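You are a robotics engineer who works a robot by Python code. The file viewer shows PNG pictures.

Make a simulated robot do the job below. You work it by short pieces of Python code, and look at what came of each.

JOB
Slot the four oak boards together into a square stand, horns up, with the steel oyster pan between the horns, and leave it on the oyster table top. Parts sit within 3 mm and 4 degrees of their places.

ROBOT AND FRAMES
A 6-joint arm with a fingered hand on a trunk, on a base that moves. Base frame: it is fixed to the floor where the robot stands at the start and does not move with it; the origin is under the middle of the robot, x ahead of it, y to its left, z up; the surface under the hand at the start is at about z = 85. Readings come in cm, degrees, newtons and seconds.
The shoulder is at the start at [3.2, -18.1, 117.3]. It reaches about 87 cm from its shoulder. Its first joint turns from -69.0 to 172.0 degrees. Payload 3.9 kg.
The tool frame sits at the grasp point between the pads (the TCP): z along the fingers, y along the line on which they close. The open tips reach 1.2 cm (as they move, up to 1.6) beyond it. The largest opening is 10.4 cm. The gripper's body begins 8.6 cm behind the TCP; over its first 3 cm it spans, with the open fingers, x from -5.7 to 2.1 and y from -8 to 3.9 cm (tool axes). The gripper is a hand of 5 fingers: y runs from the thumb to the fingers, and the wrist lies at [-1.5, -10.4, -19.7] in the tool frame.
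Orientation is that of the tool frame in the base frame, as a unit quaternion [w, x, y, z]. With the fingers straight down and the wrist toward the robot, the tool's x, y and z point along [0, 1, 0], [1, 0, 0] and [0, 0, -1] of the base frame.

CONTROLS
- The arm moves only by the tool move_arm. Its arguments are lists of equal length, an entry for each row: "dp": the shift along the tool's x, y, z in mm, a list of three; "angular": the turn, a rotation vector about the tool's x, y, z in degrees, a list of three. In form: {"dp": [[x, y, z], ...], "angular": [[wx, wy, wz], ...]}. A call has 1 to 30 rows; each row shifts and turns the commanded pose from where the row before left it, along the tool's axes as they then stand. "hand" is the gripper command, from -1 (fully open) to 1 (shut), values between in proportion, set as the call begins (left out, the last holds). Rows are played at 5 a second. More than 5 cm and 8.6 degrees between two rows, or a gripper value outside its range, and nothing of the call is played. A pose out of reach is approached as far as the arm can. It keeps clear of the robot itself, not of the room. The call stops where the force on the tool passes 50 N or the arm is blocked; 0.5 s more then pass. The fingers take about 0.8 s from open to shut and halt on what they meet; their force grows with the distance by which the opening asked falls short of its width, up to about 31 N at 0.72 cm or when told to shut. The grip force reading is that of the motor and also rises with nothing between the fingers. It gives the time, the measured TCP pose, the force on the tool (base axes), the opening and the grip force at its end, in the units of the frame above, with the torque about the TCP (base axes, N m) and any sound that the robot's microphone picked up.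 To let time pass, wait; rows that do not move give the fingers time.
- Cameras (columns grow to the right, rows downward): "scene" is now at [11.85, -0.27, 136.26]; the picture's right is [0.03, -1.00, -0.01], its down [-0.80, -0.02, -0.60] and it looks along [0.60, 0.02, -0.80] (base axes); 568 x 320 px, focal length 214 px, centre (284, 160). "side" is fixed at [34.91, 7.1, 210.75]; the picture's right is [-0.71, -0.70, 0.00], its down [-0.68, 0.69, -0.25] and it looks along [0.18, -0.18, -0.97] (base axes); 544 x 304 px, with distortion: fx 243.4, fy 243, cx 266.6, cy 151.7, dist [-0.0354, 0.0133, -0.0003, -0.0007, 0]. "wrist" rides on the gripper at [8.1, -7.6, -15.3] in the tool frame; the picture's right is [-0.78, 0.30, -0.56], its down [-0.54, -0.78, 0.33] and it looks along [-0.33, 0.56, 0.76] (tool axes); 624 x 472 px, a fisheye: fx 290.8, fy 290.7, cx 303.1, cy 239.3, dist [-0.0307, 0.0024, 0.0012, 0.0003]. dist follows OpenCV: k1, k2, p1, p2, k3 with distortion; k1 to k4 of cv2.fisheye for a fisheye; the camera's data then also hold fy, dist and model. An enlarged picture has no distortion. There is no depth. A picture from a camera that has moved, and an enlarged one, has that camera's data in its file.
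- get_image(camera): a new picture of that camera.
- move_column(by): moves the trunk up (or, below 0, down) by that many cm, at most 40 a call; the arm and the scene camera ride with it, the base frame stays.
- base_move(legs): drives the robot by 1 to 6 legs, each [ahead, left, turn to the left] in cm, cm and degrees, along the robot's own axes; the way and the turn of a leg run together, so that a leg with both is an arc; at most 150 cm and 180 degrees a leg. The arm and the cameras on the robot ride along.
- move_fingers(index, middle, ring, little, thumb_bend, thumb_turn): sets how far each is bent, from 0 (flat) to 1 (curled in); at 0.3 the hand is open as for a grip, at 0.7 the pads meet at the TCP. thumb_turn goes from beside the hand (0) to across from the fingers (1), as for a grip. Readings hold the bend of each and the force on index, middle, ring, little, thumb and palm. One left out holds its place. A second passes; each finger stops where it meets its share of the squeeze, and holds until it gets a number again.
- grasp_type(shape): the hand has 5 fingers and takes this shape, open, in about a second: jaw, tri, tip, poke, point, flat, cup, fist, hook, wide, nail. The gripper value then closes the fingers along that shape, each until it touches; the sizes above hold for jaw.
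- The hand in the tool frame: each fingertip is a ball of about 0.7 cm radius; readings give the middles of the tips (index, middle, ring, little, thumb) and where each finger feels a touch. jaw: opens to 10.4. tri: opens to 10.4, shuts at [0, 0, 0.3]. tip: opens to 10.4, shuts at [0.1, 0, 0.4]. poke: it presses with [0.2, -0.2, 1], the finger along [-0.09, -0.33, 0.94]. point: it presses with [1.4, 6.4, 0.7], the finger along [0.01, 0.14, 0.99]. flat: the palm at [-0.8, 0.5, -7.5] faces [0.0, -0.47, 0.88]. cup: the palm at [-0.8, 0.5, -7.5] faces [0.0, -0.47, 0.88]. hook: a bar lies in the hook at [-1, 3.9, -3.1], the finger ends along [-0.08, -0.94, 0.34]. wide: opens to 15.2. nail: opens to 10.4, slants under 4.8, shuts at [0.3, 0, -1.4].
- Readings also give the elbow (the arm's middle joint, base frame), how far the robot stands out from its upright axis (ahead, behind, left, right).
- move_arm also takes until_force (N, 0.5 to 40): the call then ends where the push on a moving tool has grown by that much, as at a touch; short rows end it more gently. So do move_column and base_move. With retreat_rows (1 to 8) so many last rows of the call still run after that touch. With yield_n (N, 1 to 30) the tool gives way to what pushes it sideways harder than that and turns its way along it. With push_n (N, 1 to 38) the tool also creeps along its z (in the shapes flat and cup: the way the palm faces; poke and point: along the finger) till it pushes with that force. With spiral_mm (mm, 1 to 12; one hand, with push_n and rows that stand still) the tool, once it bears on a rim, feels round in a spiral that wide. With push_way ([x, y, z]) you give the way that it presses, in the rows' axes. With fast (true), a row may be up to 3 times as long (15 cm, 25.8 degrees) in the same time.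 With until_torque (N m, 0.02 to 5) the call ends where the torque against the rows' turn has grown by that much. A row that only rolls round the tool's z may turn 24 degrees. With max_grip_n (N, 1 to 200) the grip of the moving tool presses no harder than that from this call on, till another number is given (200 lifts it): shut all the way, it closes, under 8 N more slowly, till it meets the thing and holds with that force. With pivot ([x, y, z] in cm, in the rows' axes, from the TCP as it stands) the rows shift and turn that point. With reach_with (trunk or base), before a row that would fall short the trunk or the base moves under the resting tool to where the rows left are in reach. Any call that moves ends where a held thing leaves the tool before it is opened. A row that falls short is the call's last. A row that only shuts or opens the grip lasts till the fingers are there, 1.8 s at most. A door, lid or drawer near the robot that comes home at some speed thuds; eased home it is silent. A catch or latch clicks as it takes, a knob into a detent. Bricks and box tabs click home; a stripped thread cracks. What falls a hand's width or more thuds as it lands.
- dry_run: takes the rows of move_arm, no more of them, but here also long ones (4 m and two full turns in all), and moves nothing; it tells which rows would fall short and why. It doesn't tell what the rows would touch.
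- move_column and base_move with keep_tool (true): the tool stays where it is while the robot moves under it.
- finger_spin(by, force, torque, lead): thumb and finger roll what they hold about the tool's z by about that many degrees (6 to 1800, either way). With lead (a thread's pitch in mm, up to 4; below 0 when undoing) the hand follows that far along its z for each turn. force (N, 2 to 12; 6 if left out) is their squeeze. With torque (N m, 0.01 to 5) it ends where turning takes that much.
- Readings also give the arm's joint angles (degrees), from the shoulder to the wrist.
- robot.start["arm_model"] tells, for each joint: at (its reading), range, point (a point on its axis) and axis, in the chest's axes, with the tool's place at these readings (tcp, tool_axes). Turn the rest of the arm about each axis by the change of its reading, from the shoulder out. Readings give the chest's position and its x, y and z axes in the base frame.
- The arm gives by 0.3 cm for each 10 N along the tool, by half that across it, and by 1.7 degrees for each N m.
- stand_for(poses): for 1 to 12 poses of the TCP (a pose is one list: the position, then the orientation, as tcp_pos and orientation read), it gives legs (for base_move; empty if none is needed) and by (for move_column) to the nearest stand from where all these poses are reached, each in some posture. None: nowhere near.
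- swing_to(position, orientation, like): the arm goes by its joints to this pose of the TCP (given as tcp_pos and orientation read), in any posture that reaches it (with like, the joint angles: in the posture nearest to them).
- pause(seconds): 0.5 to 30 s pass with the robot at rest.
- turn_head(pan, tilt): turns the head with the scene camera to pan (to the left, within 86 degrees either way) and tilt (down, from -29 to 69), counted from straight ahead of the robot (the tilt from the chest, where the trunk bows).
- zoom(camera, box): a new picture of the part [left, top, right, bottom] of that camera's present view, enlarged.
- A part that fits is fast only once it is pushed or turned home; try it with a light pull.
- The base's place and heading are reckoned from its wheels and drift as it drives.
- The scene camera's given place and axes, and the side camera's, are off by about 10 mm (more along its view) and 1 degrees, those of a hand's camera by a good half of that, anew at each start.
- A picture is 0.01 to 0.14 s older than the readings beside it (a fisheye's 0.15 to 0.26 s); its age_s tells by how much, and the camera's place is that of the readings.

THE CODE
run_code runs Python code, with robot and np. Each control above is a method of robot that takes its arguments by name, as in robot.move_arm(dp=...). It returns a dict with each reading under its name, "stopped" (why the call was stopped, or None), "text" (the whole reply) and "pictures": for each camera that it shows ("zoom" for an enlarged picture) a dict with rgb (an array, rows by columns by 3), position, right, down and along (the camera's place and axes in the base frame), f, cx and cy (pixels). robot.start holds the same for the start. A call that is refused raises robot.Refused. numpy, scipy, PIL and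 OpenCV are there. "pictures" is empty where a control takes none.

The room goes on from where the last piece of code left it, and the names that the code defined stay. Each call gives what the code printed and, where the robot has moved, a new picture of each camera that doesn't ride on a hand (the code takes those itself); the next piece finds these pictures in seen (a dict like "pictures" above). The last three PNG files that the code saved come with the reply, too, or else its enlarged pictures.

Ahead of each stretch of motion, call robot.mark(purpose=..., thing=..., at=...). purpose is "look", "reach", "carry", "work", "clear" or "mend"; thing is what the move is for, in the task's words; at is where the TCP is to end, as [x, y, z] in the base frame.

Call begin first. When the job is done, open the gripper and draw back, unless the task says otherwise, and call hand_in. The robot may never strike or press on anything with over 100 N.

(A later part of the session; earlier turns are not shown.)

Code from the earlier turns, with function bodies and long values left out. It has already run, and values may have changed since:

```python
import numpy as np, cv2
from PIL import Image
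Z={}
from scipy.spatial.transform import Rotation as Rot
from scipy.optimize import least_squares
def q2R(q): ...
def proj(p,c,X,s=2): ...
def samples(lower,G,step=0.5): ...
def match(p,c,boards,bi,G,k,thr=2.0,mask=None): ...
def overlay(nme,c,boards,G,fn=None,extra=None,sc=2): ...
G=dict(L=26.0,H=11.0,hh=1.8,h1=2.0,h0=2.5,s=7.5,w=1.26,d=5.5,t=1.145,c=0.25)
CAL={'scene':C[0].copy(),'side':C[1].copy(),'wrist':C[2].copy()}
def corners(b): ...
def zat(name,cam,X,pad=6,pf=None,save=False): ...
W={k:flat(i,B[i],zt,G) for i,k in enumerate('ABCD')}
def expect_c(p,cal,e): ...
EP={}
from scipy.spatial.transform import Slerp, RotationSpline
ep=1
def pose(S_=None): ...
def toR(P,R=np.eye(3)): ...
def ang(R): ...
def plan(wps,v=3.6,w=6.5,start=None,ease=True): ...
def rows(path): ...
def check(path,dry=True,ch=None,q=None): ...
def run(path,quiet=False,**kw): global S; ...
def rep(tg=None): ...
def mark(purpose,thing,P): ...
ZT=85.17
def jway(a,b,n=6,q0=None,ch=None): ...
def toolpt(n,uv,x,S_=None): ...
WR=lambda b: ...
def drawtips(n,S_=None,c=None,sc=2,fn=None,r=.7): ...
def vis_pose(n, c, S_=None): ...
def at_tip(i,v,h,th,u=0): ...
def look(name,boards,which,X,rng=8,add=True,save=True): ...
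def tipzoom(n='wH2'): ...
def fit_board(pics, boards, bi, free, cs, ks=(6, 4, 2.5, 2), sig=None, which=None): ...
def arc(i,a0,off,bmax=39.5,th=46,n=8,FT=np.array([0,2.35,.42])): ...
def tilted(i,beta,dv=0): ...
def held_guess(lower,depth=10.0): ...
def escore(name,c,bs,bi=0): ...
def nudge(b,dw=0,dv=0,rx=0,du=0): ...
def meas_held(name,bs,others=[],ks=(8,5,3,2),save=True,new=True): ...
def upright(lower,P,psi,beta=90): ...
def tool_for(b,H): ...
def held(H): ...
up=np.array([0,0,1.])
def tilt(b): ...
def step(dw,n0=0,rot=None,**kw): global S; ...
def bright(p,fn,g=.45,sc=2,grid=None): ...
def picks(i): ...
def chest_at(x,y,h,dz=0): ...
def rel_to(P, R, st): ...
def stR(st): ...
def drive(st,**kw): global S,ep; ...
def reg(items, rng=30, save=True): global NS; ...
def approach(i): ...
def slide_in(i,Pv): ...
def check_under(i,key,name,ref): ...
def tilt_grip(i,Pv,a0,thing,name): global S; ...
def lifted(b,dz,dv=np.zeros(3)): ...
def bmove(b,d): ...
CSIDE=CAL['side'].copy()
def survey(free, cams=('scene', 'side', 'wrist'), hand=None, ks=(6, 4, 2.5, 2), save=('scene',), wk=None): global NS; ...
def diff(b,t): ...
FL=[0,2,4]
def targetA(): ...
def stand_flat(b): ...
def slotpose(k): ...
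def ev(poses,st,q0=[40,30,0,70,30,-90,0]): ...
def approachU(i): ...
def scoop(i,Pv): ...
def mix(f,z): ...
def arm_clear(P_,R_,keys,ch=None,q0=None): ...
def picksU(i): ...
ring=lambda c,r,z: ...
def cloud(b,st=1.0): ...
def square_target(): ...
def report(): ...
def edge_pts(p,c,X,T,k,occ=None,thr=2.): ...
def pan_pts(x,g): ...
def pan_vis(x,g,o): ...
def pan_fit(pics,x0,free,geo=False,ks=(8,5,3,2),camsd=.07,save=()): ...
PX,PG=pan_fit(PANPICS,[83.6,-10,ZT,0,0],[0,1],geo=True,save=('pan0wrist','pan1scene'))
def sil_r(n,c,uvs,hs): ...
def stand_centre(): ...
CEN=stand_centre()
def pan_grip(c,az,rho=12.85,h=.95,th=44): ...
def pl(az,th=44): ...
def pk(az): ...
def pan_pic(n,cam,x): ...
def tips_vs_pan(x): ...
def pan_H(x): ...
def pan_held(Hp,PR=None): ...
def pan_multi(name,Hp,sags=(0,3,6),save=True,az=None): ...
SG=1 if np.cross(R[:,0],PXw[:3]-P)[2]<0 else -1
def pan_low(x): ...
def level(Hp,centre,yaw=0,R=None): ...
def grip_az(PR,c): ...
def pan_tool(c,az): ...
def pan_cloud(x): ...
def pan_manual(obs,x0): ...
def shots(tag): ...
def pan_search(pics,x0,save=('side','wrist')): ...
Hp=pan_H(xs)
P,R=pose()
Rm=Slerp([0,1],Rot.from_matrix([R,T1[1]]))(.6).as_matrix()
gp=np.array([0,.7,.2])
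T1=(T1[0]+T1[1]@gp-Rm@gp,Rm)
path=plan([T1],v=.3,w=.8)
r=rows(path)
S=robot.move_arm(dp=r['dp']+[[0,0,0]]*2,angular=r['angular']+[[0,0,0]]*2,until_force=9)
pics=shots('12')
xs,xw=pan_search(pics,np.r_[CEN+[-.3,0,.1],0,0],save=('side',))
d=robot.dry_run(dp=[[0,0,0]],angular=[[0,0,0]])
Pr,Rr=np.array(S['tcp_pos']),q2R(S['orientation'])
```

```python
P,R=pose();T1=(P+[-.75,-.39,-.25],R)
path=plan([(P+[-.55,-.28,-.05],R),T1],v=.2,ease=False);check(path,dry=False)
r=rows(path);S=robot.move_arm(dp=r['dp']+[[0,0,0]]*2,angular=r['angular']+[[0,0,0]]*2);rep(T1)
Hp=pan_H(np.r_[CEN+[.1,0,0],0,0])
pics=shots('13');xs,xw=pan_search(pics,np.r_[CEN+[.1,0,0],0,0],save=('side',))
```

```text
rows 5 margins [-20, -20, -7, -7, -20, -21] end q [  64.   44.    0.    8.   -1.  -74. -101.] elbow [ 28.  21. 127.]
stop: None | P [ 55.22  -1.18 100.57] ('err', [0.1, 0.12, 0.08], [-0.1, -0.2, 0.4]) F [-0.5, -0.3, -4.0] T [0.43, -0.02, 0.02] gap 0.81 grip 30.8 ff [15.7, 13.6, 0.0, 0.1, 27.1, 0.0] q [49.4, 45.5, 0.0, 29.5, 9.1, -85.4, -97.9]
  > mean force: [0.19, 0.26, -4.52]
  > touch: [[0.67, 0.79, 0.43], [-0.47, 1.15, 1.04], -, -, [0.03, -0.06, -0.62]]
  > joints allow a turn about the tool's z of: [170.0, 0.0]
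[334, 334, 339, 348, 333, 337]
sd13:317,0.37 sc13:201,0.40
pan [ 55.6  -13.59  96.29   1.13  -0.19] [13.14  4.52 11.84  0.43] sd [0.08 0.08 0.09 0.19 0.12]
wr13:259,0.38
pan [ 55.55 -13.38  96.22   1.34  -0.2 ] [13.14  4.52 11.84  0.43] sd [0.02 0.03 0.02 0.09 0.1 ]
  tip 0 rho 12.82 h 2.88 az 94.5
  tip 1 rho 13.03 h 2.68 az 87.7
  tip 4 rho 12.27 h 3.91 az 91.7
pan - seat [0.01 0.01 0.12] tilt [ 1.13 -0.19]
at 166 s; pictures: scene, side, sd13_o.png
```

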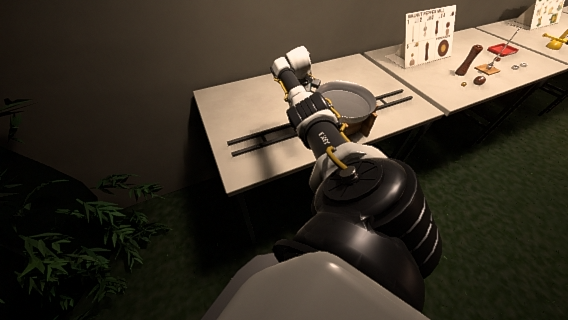

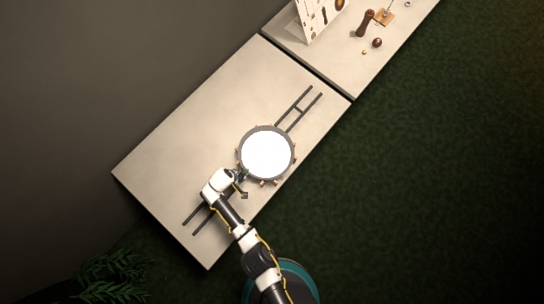

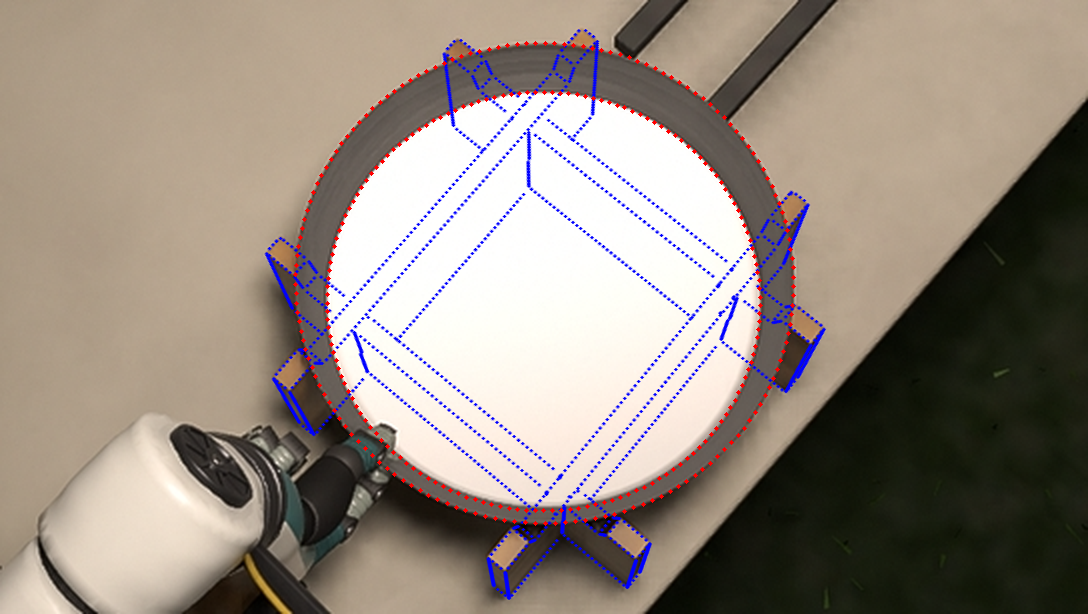

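```python
P,R=pose();T1=(P+[-.04,-.03,-.4],R)
r=rows(plan([T1],v=.15,ease=False));S=robot.move_arm(dp=r['dp']+[[0,0,0]]*3,angular=r['angular']+[[0,0,0]]*3);rep(T1)
Hp=pan_H(np.r_[CEN,0,0])
pics=shots('14');xs,xw=pan_search(pics,np.r_[CEN,0,0],save=())
Image.new('RGB',(4,4)).save('none.png')
```

```text
stop: None | P [ 55.11  -1.21 100.18] ('err', [-0.07, 0.0, 0.01], [-0.1, 0.1, -0.3]) F [-1.0, 0.7, -4.1] T [0.37, 0.01, -0.02] gap 0.79 grip 30.5 ff [15.2, 12.9, 0.0, 0.1, 25.4, 0.0] q [49.1, 45.4, 0.0, 29.2, 9.1, -84.8, -97.7]
  > mean force: [0.05, 0.36, -3.98]
  > touch: [[0.67, 0.92, 0.42], [-0.55, 1.21, 0.91], -, -, [-0.08, 0.09, -0.46]]
  > joints allow a turn about the tool's z of: [170.0, 0.0]
[347, 343, 355, 363, 347, 349]
sd14:317,0.35 sc14:201,0.38
pan [ 55.57 -13.64  96.13   0.08  -0.33] [13.14  4.52 11.84  0.43] sd [0.08 0.08 0.08 0.18 0.12]
wr14:265,0.40
pan [ 55.5  -13.22  96.13   0.27  -0.45] [13.14  4.52 11.84  0.43] sd [0.02 0.03 0.03 0.12 0.13]
  tip 0 rho 12.49 h 2.95 az 94.8
  tip 1 rho 12.78 h 2.62 az 87.9
  tip 4 rho 12.07 h 3.95 az 91.5
pan - seat [-0.03 -0.04 -0.04] tilt [ 0.08 -0.33]
at 167 s; pictures: scene, side
```

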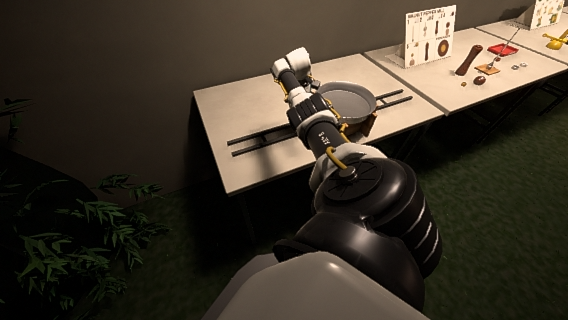

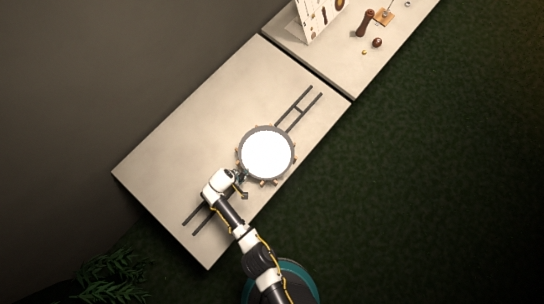

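```python
P,R=pose();Pend=P-8*R[:,2]+np.array([-5,6,3.])
mark('clear','steel oyster pan',Pend)
S=robot.move_arm(dp=[[0,0,0]],angular=[[0,0,0]],hand=0.2);rep();print(S['fingertips'])
Hp=pan_H(np.r_[CEN,0,0])
pics=shots('15');xs,xw=pan_search(pics,np.r_[CEN,0,0],save=('side',))
```

```text
stop: None | P [ 55.07  -1.26 100.18]  F [-0.1, -0.2, -0.6] T [0.02, 0.03, -0.02] gap 4.21 grip 0.1 ff [0.1, 0.0, 0.0, 0.0, 0.1, 0.0] q [50.1, 45.3, 0.0, 27.7, 8.4, -84.2, -98.1]
  > mean force: [-0.14, 0.3, -1.27]
  > joints allow a turn about the tool's z of: [170.0, 0.0]
[[0.84, 2.77, 0.44], [-0.93, 2.86, 0.42], [-2.45, -0.69, -5.68], [-3.6, -0.75, -6.16], [-0.02, -2.79, 0.34]]
[337, 336, 346, 364, 337, 346]
sd15:319,0.35 sc15:199,0.36
pan [ 55.59 -13.76  96.11  -0.07  -0.36] [13.14  4.52 11.84  0.43] sd [0.08 0.08 0.08 0.18 0.11]
wr15:250,0.38
pan [ 55.51 -13.41  96.22   0.09  -0.42] [13.14  4.52 11.84  0.43] sd [0.02 0.03 0.03 0.09 0.11]
  tip 0 rho 13.35 h 1.42 az 95.9
  tip 1 rho 13.50 h 1.35 az 88.3
  tip 4 rho 10.32 h 6.06 az 91.3
pan - seat [-0.01 -0.15 -0.06] tilt [-0.07 -0.36]
at 169 s; pictures: scene, side, sd15_o.png
```

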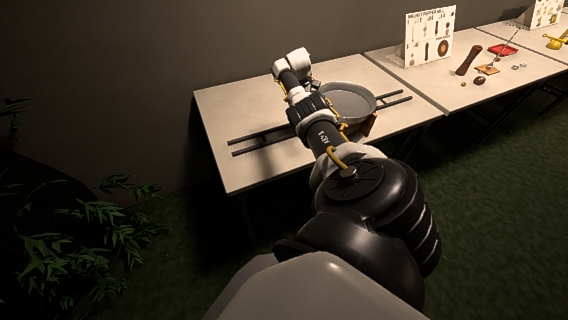

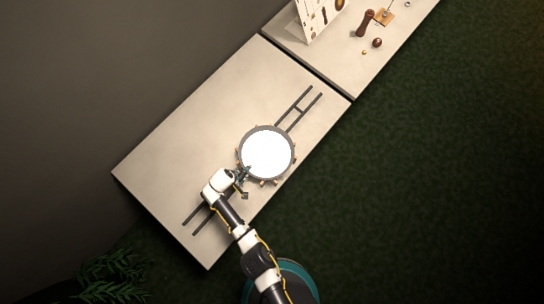

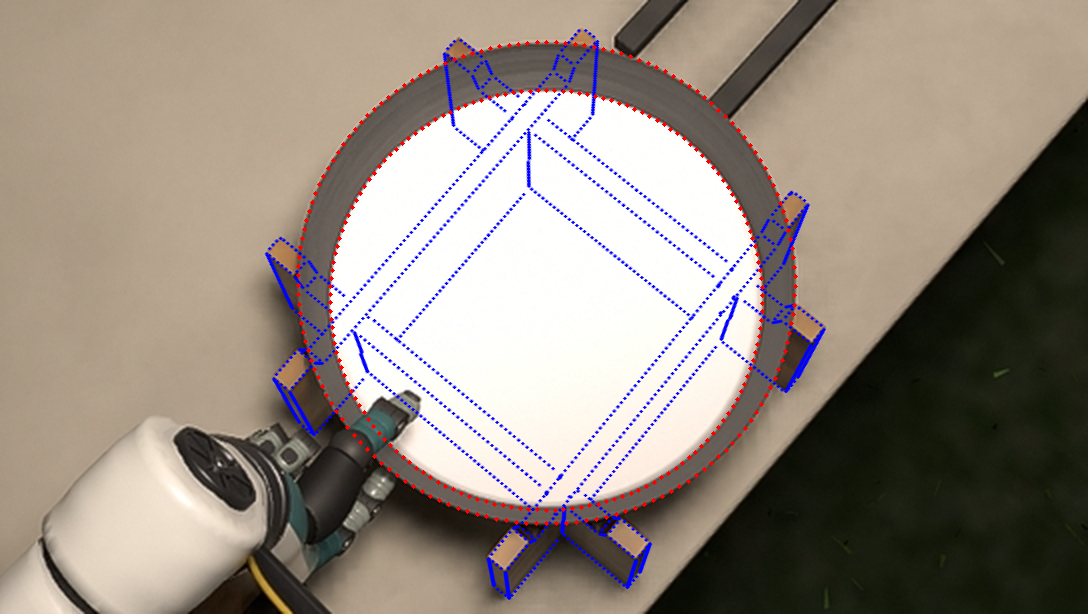

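```python
def joint(pics,x0,ks=(3,2),save=()):
    keys=list(W)
    for n,c in pics:
        m=np.zeros(Z[n]['rgb'].shape[:2],np.uint8);uv=proj(Z[n],c,pan_cloud(x0),1)
        cv2.fillConvexPoly(m,cv2.convexHull(uv.astype(np.int32)),1);Z[n]['mask']=cv2.dilate(m,np.ones((7,7),np.uint8))>0
    y=np.zeros(12+2+6*len(pics))
    def un(y):
        bs=[]
        for i,k in enumerate(keys):
            d=np.zeros(6);d[FL]=y[3*i:3*i+3];bs.append(bmove(W[k],d))
        return bs,np.r_[x0[:2]+y[12:14],CEN[2],0,0],[c+y[14+6*i:20+6*i] for i,(n,c) in enumerate(pics)]
    SM={lo:samples(lo,G) for lo in (True,False)}
    for k in ks:
        bs,x,cs=un(y);X,T,_=pan_pts(x,PG);M=[]
        for j,((n,_),c) in enumerate(zip(pics,cs)):
            M.append((j,-1)+edge_pts(Z[n],c,X[:160],T[:160],k))
            for bi in range(4): M.append((j,bi)+match(Z[n],c,bs,bi,G,k))
        def f(y):
            bs,x,cs=un(y);X=pan_pts(x,PG)[0];r=[]
            for j,bi,ii,q,nn in M:
                if len(ii)==0: continue
                Y=X[ii] if bi<0 else SM[bs[bi][0]][ii,:3]@bs[bi][1].T+bs[bi][2]
                e=((proj(Z[pics[j][0]],cs[j],Y,1)-q)*nn).sum(1);r.append(np.sign(e)*np.sqrt(np.log1p((e/.6)**2))*.6/1.5)
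            return np.concatenate(r+[y[:12]/.3,y[12:14]/5,y[14:]/.2])
        s=least_squares(f,y,max_nfev=15);y=s.x
    bs,x,cs=un(y);Wn=dict(zip(keys,bs));cen=np.mean([b[2] for b in bs],0)
    print([(pics[j][0],bi,len(ii)) for j,bi,ii,q,nn in M]);print('boards moved',y[:12],'pan - stand centre',(x[:2]-cen[:2]))
    for k,b in Wn.items():
        d=b[1].T@(cen-b[2]);p=b[1].T@(np.r_[x[:2],ZT]-b[2]);print(k,'centre in board frame (along, across)',d[[0,2]],'pan',p[[0,2]],'yaw %.2f'%np.degrees(np.arctan2(b[1][1,0],b[1][0,0])))
    for (n,_),c in zip(pics,cs):
        if Z[n]['cam'] in save: overlay(n,c,bs,G,extra=pan_pts(x,PG)[0][:160])
    return Wn,x
_=joint(pics[:1],xs);_=joint(pics[:2],xs)
```

```text
[('sd15', -1, 160), ('sd15', 0, 110), ('sd15', 1, 69), ('sd15', 2, 65), ('sd15', 3, 94)]
boards moved [ 0.02 -0.01 -0.02 -0.03  0.01  0.02 -0.02  0.02  0.04 -0.03 -0.01 -0.03] pan - stand centre [-0.08 -0.09]
A centre in board frame (along, across) [0.04 7.51] pan [-0.05  7.6 ] yaw 5.09
B centre in board frame (along, across) [-0.    7.48] pan [0.08 7.57] yaw -84.62
C centre in board frame (along, across) [-0.03 -7.53] pan [-0.12 -7.45] yaw 5.18
D centre in board frame (along, across) [ 0.06 -7.49] pan [ 0.14 -7.4 ] yaw -84.37
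[('sd15', -1, 160), ('sd15', 0, 110), ('sd15', 1, 69), ('sd15', 2, 65), ('sd15', 3, 92), ('sc15', -1, 123), ('sc15', 0, 61), ('sc15', 1, 31), ('sc15', 2, 78), ('sc15', 3, 70)]
boards moved [-0.   -0.03 -0.01 -0.04  0.04  0.02 -0.01  0.01  0.05 -0.06  0.   -0.02] pan - stand centre [-0.11 -0.1 ]
A centre in board frame (along, across) [0.05 7.51] pan [-0.07  7.6 ] yaw 5.10
B centre in board frame (along, across) [-0.    7.47] pan [0.09 7.59] yaw -84.61
C centre in board frame (along, across) [-0.06 -7.54] pan [-0.18 -7.45] yaw 5.19
D centre in board frame (along, across) [ 0.07 -7.49] pan [ 0.16 -7.37] yaw -84.36
at 169 s; pictures: none, as the robot has not moved
```

```python
P,R=pose();R2=Rot.from_rotvec(-SG*4*R[:,0],degrees=True).as_matrix()@R
wp=[(P-3*R[:,2]+[0,.5,0],R),(P-7*R[:,2]+[0,3,0],R),(P-8*R[:,2]+[2,13,0],R2)]
path=plan(wp,v=2.2);check(path,dry=False);txt=robot.dry_run(**rows(path))['text'];print(txt[:200],path[-1][0])
if txt.startswith('every'):
    mark('clear','steel oyster pan',path[-1][0]);run(path,hand=-1)
    X=np.vstack([corners(W[k]) for k in 'ABCD']+[pan_pts(xs,PG)[0]]);XR=np.array([toR(v)[0] for v in X])
    zat('sdF','side',X,pad=3);zat('scF','scene',XR,pad=3,save=True);zat('wrF','wrist',XR,pad=8,save=True)
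    pics=[('sdF',CSIDE),('scF',expect_c(Z['scF'],CAL['scene'],EP[ep]))]
    Wn,xf=joint(pics,xs,ks=(4,3,2),save=('side',))
```

```text
rows 12 margins [-3, 4, 13, 20, 18, 15, 13, 12, 12, 12, 13, 15, 16] end q [ 55.  27.   0.  38.  -8. -99. -85.] elbow [ 26.  30. 121.]
every row is in reach
fingertips at the last pose, as now bent (base frame): [[56.0, 20.2, 101.9], [57.8, 20.4, 101.9], [59.0, 24.0, 108.0], [60.0, 24.5, 108.4], [57.1, 17.6, 106.8]] [ 56.5   18.32 104.7 ]
stop: None | P [ 56.45  18.27 104.75] ('err', [-0.04, -0.06, 0.06], [-0.2, -0.1, -0.1]) F [-0.4, -0.1, -0.1] T [0.01, -0.01, 0.04] gap 9.67 grip 0.1 ff [0.0, 0.1, 0.0, 0.0, 0.0, 0.0] q [54.2, 27.2, 0.0, 41.0, -7.4, -100.5, -84.4]
  > joints allow a turn about the tool's z of: [170.0, -10.0]
[('sdF', -1, 160), ('sdF', 0, 109), ('sdF', 1, 69), ('sdF', 2, 67), ('sdF', 3, 90), ('scF', -1, 159), ('scF', 0, 117), ('scF', 1, 89), ('scF', 2, 79), ('scF', 3, 120)]
boards moved [-0.04 -0.04  0.05 -0.07  0.06  0.01 -0.04 -0.01  0.07 -0.05  0.03  0.02] pan - stand centre [-0.12 -0.08]
A centre in board frame (along, across) [0.05 7.51] pan [-0.08  7.58] yaw 5.16
B centre in board frame (along, across) [0.01 7.48] pan [0.08 7.61] yaw -84.63
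C centre in board frame (along, across) [-0.05 -7.53] pan [-0.18 -7.47] yaw 5.21
D centre in board frame (along, across) [ 0.05 -7.49] pan [ 0.12 -7.35] yaw -84.32
at 174 s; pictures: scene, side, scF.png, wrF.png, sdF_o.png
```

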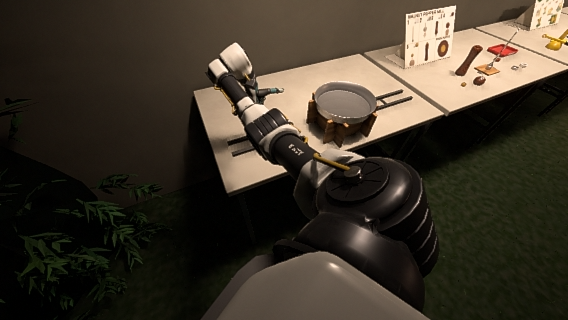

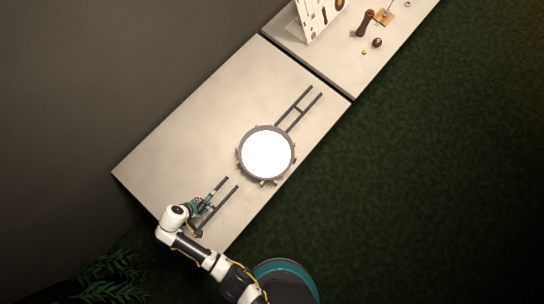

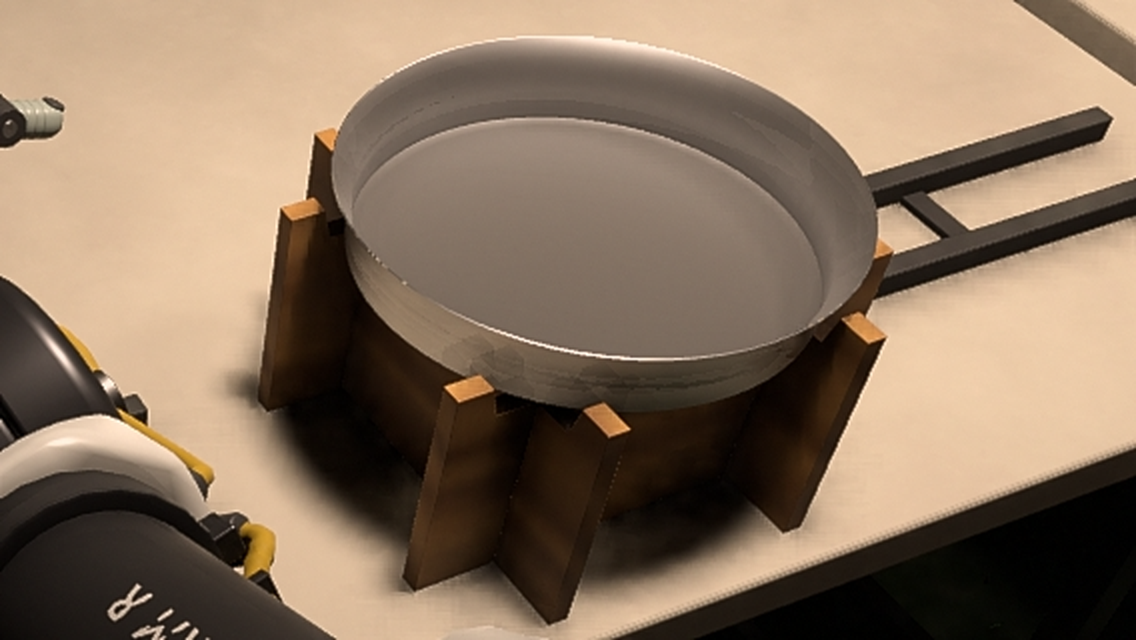

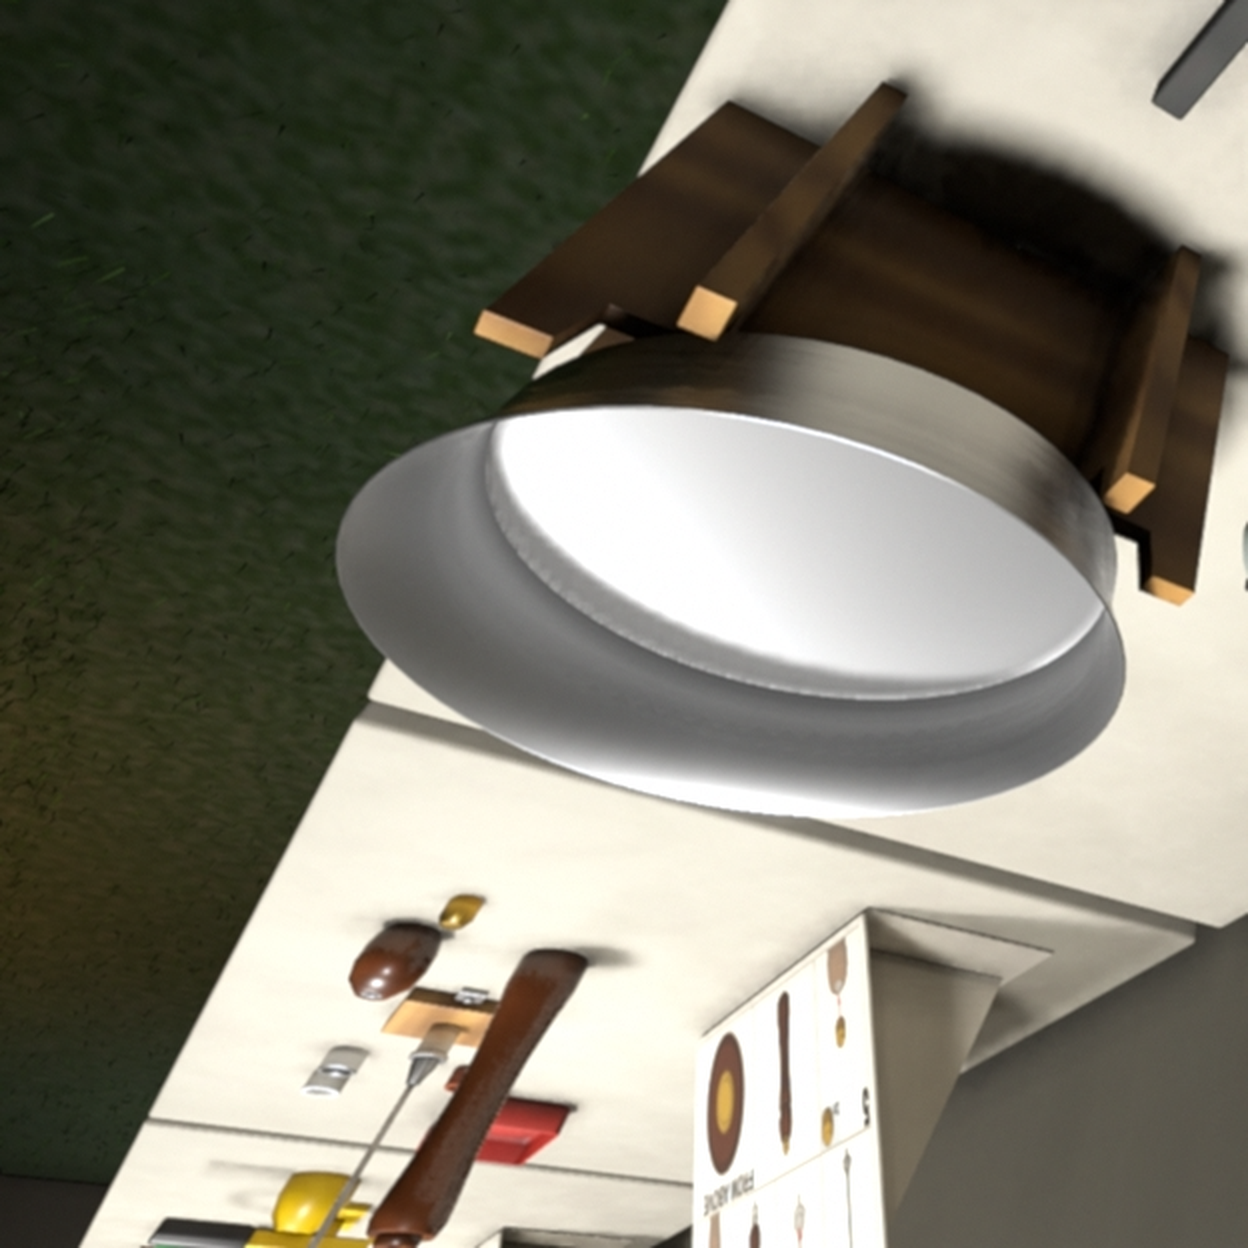

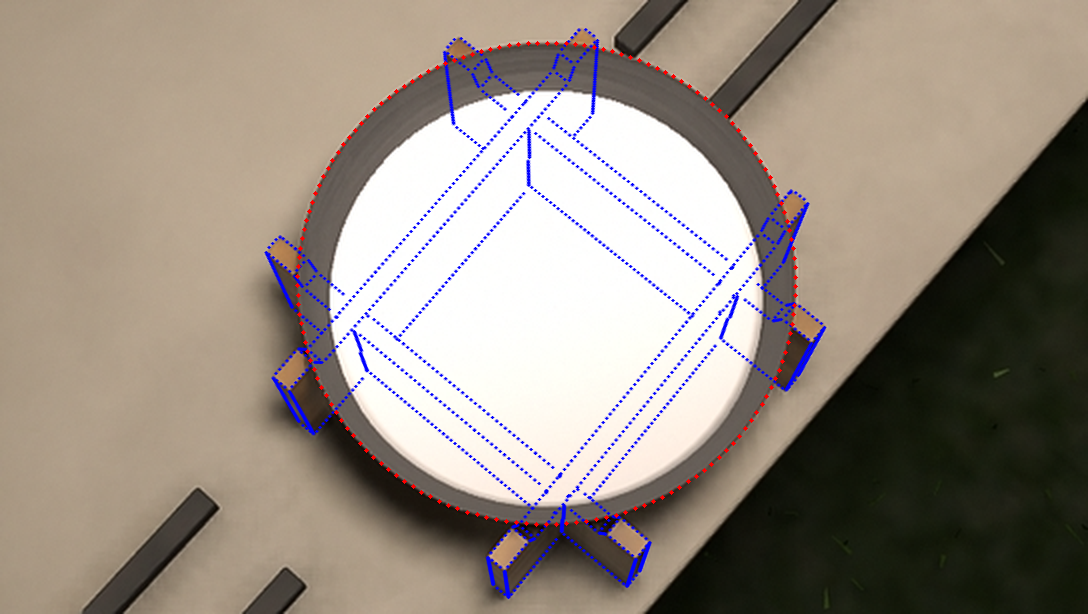

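Request:
hand_in()

```text
Handed in.
```

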